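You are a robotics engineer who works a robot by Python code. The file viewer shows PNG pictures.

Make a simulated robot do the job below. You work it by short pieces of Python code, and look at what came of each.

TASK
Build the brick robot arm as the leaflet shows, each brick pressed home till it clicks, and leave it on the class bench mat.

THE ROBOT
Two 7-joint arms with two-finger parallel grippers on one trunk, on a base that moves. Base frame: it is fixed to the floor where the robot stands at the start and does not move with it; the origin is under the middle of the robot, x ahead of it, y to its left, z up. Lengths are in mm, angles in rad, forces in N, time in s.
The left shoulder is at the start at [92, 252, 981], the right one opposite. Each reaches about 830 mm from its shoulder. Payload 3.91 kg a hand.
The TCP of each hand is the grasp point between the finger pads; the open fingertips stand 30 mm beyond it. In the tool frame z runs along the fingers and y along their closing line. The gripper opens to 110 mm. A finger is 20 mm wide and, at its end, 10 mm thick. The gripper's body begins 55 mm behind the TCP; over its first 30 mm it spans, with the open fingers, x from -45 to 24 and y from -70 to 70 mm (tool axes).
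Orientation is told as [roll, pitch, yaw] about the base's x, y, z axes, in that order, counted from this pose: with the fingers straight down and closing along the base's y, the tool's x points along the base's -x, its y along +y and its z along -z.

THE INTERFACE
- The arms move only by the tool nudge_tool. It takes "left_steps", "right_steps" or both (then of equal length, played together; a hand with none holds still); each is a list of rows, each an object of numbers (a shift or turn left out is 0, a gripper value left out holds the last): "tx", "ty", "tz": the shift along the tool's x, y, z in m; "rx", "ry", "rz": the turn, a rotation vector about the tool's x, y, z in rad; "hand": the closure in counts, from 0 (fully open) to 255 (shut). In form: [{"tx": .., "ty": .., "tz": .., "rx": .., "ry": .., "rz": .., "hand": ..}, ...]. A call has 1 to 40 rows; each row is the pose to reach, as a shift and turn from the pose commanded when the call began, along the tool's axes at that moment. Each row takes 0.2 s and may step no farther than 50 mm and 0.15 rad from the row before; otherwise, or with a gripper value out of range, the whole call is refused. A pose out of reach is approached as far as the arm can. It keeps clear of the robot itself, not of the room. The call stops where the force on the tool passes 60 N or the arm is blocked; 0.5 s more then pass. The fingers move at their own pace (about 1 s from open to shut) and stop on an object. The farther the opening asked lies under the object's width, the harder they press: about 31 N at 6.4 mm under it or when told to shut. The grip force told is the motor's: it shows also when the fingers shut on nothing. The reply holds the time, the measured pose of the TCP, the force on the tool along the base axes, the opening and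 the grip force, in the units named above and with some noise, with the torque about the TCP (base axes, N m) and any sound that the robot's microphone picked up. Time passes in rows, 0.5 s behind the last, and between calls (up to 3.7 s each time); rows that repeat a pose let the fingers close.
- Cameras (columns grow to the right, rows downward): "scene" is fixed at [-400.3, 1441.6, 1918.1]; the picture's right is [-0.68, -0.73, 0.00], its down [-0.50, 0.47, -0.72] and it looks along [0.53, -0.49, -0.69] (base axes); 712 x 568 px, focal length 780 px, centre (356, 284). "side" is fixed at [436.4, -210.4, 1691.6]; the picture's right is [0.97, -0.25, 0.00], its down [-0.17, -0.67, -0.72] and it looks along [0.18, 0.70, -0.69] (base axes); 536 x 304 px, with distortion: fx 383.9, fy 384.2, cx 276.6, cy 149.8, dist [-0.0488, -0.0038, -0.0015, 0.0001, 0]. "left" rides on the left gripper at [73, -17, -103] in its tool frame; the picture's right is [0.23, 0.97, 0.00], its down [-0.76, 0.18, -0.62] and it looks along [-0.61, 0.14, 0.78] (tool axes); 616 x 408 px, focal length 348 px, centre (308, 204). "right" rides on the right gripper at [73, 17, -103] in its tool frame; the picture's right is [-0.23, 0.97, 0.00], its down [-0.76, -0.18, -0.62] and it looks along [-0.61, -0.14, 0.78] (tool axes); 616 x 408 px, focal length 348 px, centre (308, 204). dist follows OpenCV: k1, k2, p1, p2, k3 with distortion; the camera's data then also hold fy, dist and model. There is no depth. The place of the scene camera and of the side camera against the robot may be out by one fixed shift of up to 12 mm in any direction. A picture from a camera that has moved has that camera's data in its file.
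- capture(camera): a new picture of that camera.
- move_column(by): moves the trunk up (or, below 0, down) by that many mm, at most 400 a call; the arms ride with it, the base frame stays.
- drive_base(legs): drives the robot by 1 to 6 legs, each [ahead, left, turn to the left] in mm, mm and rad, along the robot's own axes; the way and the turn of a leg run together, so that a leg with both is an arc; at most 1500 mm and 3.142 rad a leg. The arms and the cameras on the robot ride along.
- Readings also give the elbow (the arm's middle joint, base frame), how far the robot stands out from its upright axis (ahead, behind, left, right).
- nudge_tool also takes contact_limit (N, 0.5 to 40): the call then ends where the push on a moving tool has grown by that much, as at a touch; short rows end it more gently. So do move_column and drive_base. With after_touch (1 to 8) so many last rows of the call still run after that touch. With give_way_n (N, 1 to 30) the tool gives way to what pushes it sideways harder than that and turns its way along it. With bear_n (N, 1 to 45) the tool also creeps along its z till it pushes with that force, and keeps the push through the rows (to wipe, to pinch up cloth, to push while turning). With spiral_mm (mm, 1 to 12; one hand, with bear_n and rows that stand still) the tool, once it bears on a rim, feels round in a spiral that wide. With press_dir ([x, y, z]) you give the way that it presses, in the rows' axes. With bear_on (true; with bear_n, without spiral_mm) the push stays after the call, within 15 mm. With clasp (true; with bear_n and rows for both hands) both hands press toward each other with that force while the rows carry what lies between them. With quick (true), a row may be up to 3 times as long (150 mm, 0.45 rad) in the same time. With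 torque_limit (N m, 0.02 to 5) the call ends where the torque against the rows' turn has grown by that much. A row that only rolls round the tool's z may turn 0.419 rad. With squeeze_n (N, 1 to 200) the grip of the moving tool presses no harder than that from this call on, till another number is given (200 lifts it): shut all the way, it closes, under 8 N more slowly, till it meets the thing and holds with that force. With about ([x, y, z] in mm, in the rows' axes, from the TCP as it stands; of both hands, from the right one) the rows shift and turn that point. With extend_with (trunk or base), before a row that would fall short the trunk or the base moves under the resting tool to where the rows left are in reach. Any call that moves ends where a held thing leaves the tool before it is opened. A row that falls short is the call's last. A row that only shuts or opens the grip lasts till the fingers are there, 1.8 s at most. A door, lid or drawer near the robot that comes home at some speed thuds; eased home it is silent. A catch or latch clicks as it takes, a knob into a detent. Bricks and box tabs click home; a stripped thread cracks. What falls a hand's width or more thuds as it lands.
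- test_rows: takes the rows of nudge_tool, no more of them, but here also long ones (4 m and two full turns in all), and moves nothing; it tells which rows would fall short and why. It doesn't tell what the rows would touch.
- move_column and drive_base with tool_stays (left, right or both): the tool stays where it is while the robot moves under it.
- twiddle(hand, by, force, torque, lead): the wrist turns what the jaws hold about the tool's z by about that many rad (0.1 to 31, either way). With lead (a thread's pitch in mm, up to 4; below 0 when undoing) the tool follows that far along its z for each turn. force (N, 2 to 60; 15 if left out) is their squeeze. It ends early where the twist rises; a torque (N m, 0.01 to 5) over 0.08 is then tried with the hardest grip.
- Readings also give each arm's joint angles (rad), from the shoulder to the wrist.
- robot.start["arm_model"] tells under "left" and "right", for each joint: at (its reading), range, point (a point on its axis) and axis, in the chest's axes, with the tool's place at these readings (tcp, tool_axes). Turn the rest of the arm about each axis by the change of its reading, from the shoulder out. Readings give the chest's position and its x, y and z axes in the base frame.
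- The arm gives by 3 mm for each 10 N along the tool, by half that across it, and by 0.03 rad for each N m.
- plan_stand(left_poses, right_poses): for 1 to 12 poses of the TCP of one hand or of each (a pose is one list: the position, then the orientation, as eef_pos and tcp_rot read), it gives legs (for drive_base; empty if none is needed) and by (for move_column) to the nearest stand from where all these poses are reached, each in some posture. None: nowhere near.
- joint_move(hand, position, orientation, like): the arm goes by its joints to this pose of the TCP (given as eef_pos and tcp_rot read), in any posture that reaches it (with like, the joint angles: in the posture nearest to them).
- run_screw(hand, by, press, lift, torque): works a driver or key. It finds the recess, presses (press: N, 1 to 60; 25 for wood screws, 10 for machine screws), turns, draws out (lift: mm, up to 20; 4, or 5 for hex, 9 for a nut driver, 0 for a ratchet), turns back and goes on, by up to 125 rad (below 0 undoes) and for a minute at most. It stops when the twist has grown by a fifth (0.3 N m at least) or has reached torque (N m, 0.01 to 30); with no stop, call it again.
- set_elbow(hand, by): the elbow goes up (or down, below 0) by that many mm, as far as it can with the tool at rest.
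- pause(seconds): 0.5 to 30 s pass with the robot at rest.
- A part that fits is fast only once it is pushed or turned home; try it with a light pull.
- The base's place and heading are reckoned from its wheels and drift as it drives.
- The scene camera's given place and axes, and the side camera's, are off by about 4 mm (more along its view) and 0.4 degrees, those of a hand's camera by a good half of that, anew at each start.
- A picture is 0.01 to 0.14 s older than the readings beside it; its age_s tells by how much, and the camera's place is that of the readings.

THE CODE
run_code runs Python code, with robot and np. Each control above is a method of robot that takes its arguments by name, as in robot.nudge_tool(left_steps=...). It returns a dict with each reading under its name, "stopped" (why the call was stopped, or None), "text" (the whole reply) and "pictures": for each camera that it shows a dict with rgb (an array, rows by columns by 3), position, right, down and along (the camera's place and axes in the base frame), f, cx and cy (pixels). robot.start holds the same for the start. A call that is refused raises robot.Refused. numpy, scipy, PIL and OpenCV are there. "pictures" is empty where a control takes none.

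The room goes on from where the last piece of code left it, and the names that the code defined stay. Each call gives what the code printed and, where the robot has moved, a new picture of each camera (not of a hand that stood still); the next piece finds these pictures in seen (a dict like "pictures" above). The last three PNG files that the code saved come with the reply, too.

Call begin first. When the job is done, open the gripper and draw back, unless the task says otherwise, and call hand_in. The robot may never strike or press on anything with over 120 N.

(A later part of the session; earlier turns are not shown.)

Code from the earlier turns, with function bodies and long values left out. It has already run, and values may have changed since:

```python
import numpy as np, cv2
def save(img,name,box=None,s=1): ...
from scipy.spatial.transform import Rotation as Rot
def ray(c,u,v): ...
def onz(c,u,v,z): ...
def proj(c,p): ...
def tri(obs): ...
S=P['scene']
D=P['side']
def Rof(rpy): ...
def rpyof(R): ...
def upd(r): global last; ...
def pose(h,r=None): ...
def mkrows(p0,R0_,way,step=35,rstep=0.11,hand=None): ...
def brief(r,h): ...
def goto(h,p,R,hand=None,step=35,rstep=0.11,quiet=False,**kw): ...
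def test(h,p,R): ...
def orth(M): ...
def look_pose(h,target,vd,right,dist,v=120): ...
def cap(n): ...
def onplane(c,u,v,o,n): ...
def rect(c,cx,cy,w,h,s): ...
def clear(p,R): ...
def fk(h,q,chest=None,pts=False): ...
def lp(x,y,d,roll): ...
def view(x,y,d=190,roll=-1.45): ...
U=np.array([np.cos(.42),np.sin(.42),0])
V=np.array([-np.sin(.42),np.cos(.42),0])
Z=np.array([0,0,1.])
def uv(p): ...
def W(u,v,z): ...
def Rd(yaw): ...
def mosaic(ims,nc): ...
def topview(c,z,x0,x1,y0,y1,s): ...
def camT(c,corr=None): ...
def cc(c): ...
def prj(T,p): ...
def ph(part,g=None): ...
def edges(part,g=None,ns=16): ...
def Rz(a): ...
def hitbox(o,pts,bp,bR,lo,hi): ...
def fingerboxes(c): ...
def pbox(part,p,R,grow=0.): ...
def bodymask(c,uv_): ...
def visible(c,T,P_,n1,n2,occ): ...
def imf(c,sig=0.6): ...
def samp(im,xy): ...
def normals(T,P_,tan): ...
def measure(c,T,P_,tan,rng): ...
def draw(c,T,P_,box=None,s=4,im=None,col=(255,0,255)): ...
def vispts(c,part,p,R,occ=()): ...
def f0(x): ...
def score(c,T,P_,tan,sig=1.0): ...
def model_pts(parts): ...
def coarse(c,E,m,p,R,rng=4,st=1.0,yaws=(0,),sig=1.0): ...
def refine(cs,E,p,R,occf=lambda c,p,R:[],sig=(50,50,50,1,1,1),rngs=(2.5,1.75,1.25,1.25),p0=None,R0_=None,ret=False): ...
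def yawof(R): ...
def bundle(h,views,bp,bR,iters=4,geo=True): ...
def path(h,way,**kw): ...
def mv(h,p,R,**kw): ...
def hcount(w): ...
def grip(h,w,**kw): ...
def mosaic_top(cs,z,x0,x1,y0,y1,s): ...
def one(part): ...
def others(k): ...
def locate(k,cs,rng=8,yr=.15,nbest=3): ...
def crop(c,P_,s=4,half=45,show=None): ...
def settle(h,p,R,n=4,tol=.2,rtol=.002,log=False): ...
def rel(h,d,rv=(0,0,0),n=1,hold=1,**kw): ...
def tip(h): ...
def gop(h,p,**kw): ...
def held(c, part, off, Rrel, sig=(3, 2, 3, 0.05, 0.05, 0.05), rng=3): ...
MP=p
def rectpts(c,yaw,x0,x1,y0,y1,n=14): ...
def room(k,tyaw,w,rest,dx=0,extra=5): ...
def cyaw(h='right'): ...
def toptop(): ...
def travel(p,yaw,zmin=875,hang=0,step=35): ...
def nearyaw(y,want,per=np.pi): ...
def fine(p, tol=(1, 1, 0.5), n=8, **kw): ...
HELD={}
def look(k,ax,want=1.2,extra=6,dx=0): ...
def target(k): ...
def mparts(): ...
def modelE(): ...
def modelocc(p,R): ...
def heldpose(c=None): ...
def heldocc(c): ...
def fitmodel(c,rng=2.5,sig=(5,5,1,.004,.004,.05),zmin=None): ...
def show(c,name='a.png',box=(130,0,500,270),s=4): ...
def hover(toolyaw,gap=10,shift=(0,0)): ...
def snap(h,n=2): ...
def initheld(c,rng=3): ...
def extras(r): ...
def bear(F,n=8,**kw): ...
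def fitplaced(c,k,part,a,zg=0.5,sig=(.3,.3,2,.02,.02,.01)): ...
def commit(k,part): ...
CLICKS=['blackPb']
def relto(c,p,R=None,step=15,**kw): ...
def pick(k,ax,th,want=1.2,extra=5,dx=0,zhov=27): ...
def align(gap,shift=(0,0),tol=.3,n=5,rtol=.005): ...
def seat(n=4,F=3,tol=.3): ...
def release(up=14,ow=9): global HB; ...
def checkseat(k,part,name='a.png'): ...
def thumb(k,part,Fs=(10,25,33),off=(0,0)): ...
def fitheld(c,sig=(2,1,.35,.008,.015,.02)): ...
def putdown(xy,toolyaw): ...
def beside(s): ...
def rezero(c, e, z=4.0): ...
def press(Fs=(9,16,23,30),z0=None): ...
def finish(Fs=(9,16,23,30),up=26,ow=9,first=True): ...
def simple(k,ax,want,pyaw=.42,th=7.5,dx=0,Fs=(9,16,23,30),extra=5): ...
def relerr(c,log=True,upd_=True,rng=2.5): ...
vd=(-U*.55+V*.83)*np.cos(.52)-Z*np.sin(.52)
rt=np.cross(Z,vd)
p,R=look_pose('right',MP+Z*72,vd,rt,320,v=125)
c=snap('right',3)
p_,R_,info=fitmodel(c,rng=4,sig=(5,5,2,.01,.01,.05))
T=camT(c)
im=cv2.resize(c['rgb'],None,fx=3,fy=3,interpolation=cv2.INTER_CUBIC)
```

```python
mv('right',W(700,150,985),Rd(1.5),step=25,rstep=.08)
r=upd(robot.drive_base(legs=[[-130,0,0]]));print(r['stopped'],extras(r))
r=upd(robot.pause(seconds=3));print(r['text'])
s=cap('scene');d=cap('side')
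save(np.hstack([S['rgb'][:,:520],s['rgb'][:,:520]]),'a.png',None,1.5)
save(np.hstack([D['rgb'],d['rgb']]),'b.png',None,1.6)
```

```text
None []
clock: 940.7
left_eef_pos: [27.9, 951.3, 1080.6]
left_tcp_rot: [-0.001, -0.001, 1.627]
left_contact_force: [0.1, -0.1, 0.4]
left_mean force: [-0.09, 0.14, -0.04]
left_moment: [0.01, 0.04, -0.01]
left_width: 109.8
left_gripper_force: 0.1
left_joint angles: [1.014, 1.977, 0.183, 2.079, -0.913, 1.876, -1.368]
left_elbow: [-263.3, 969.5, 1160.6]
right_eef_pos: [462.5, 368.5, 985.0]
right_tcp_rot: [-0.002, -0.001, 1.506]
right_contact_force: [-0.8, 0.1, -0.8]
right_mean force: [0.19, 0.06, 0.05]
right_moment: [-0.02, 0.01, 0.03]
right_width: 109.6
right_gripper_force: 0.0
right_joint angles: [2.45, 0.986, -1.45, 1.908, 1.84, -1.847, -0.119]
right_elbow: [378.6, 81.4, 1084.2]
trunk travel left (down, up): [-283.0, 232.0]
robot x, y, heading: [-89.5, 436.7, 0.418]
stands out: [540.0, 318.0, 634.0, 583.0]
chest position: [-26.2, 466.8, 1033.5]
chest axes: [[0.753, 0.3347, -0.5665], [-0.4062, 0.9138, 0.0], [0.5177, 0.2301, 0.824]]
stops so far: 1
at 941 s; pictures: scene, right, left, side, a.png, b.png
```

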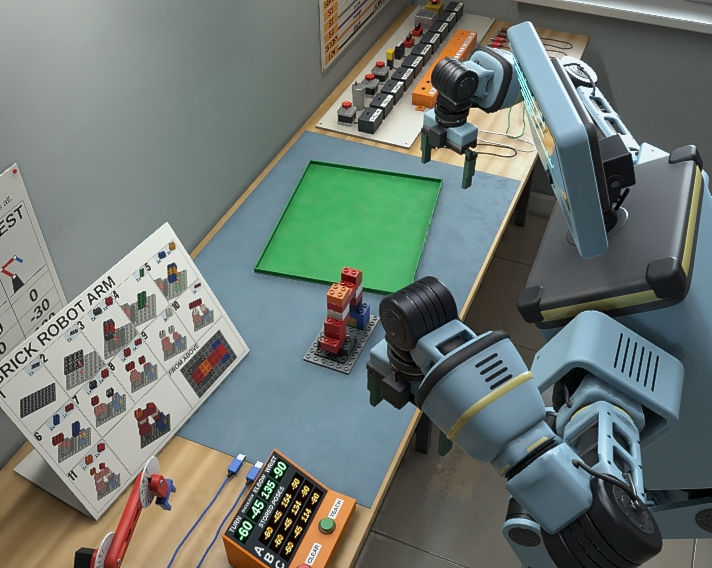

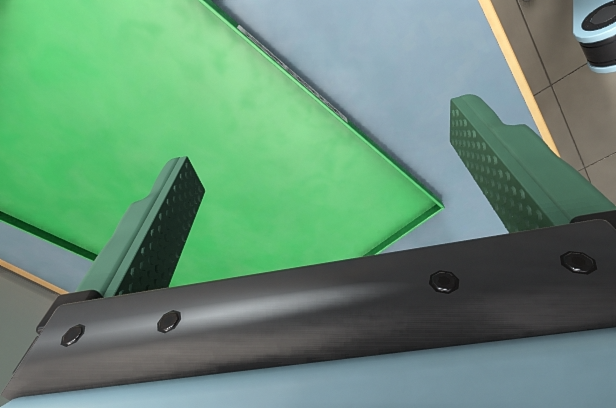

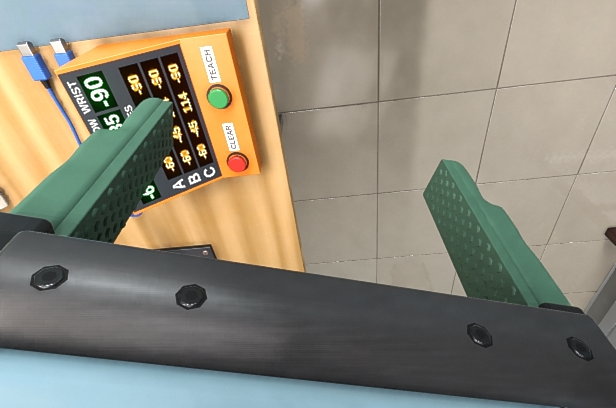

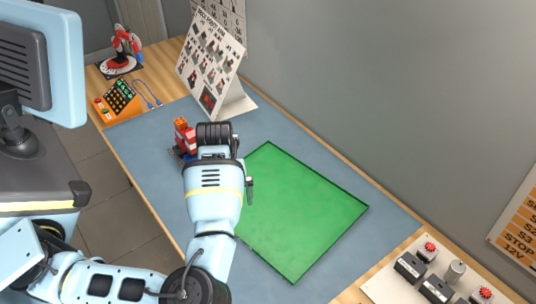

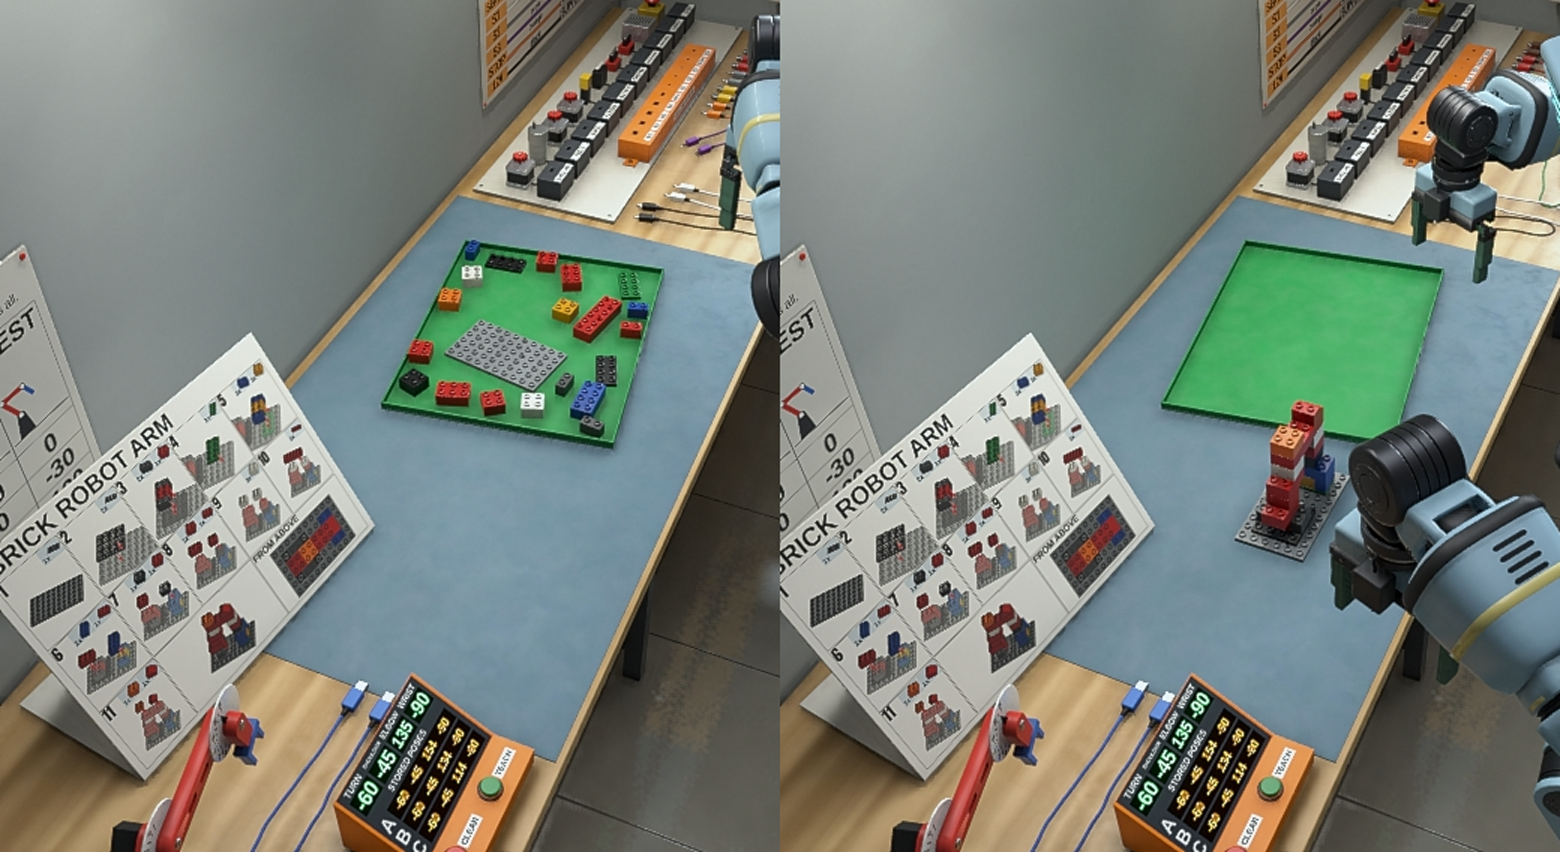

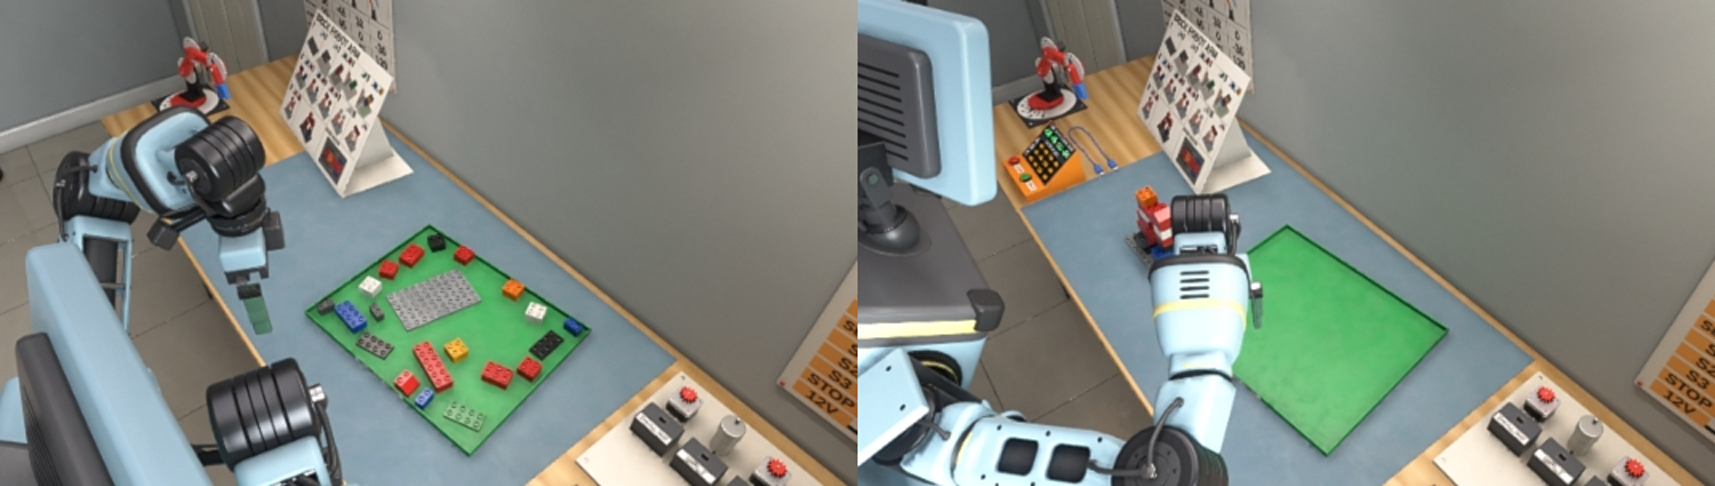

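Request:
hand_in()

```text
Handed in.
```

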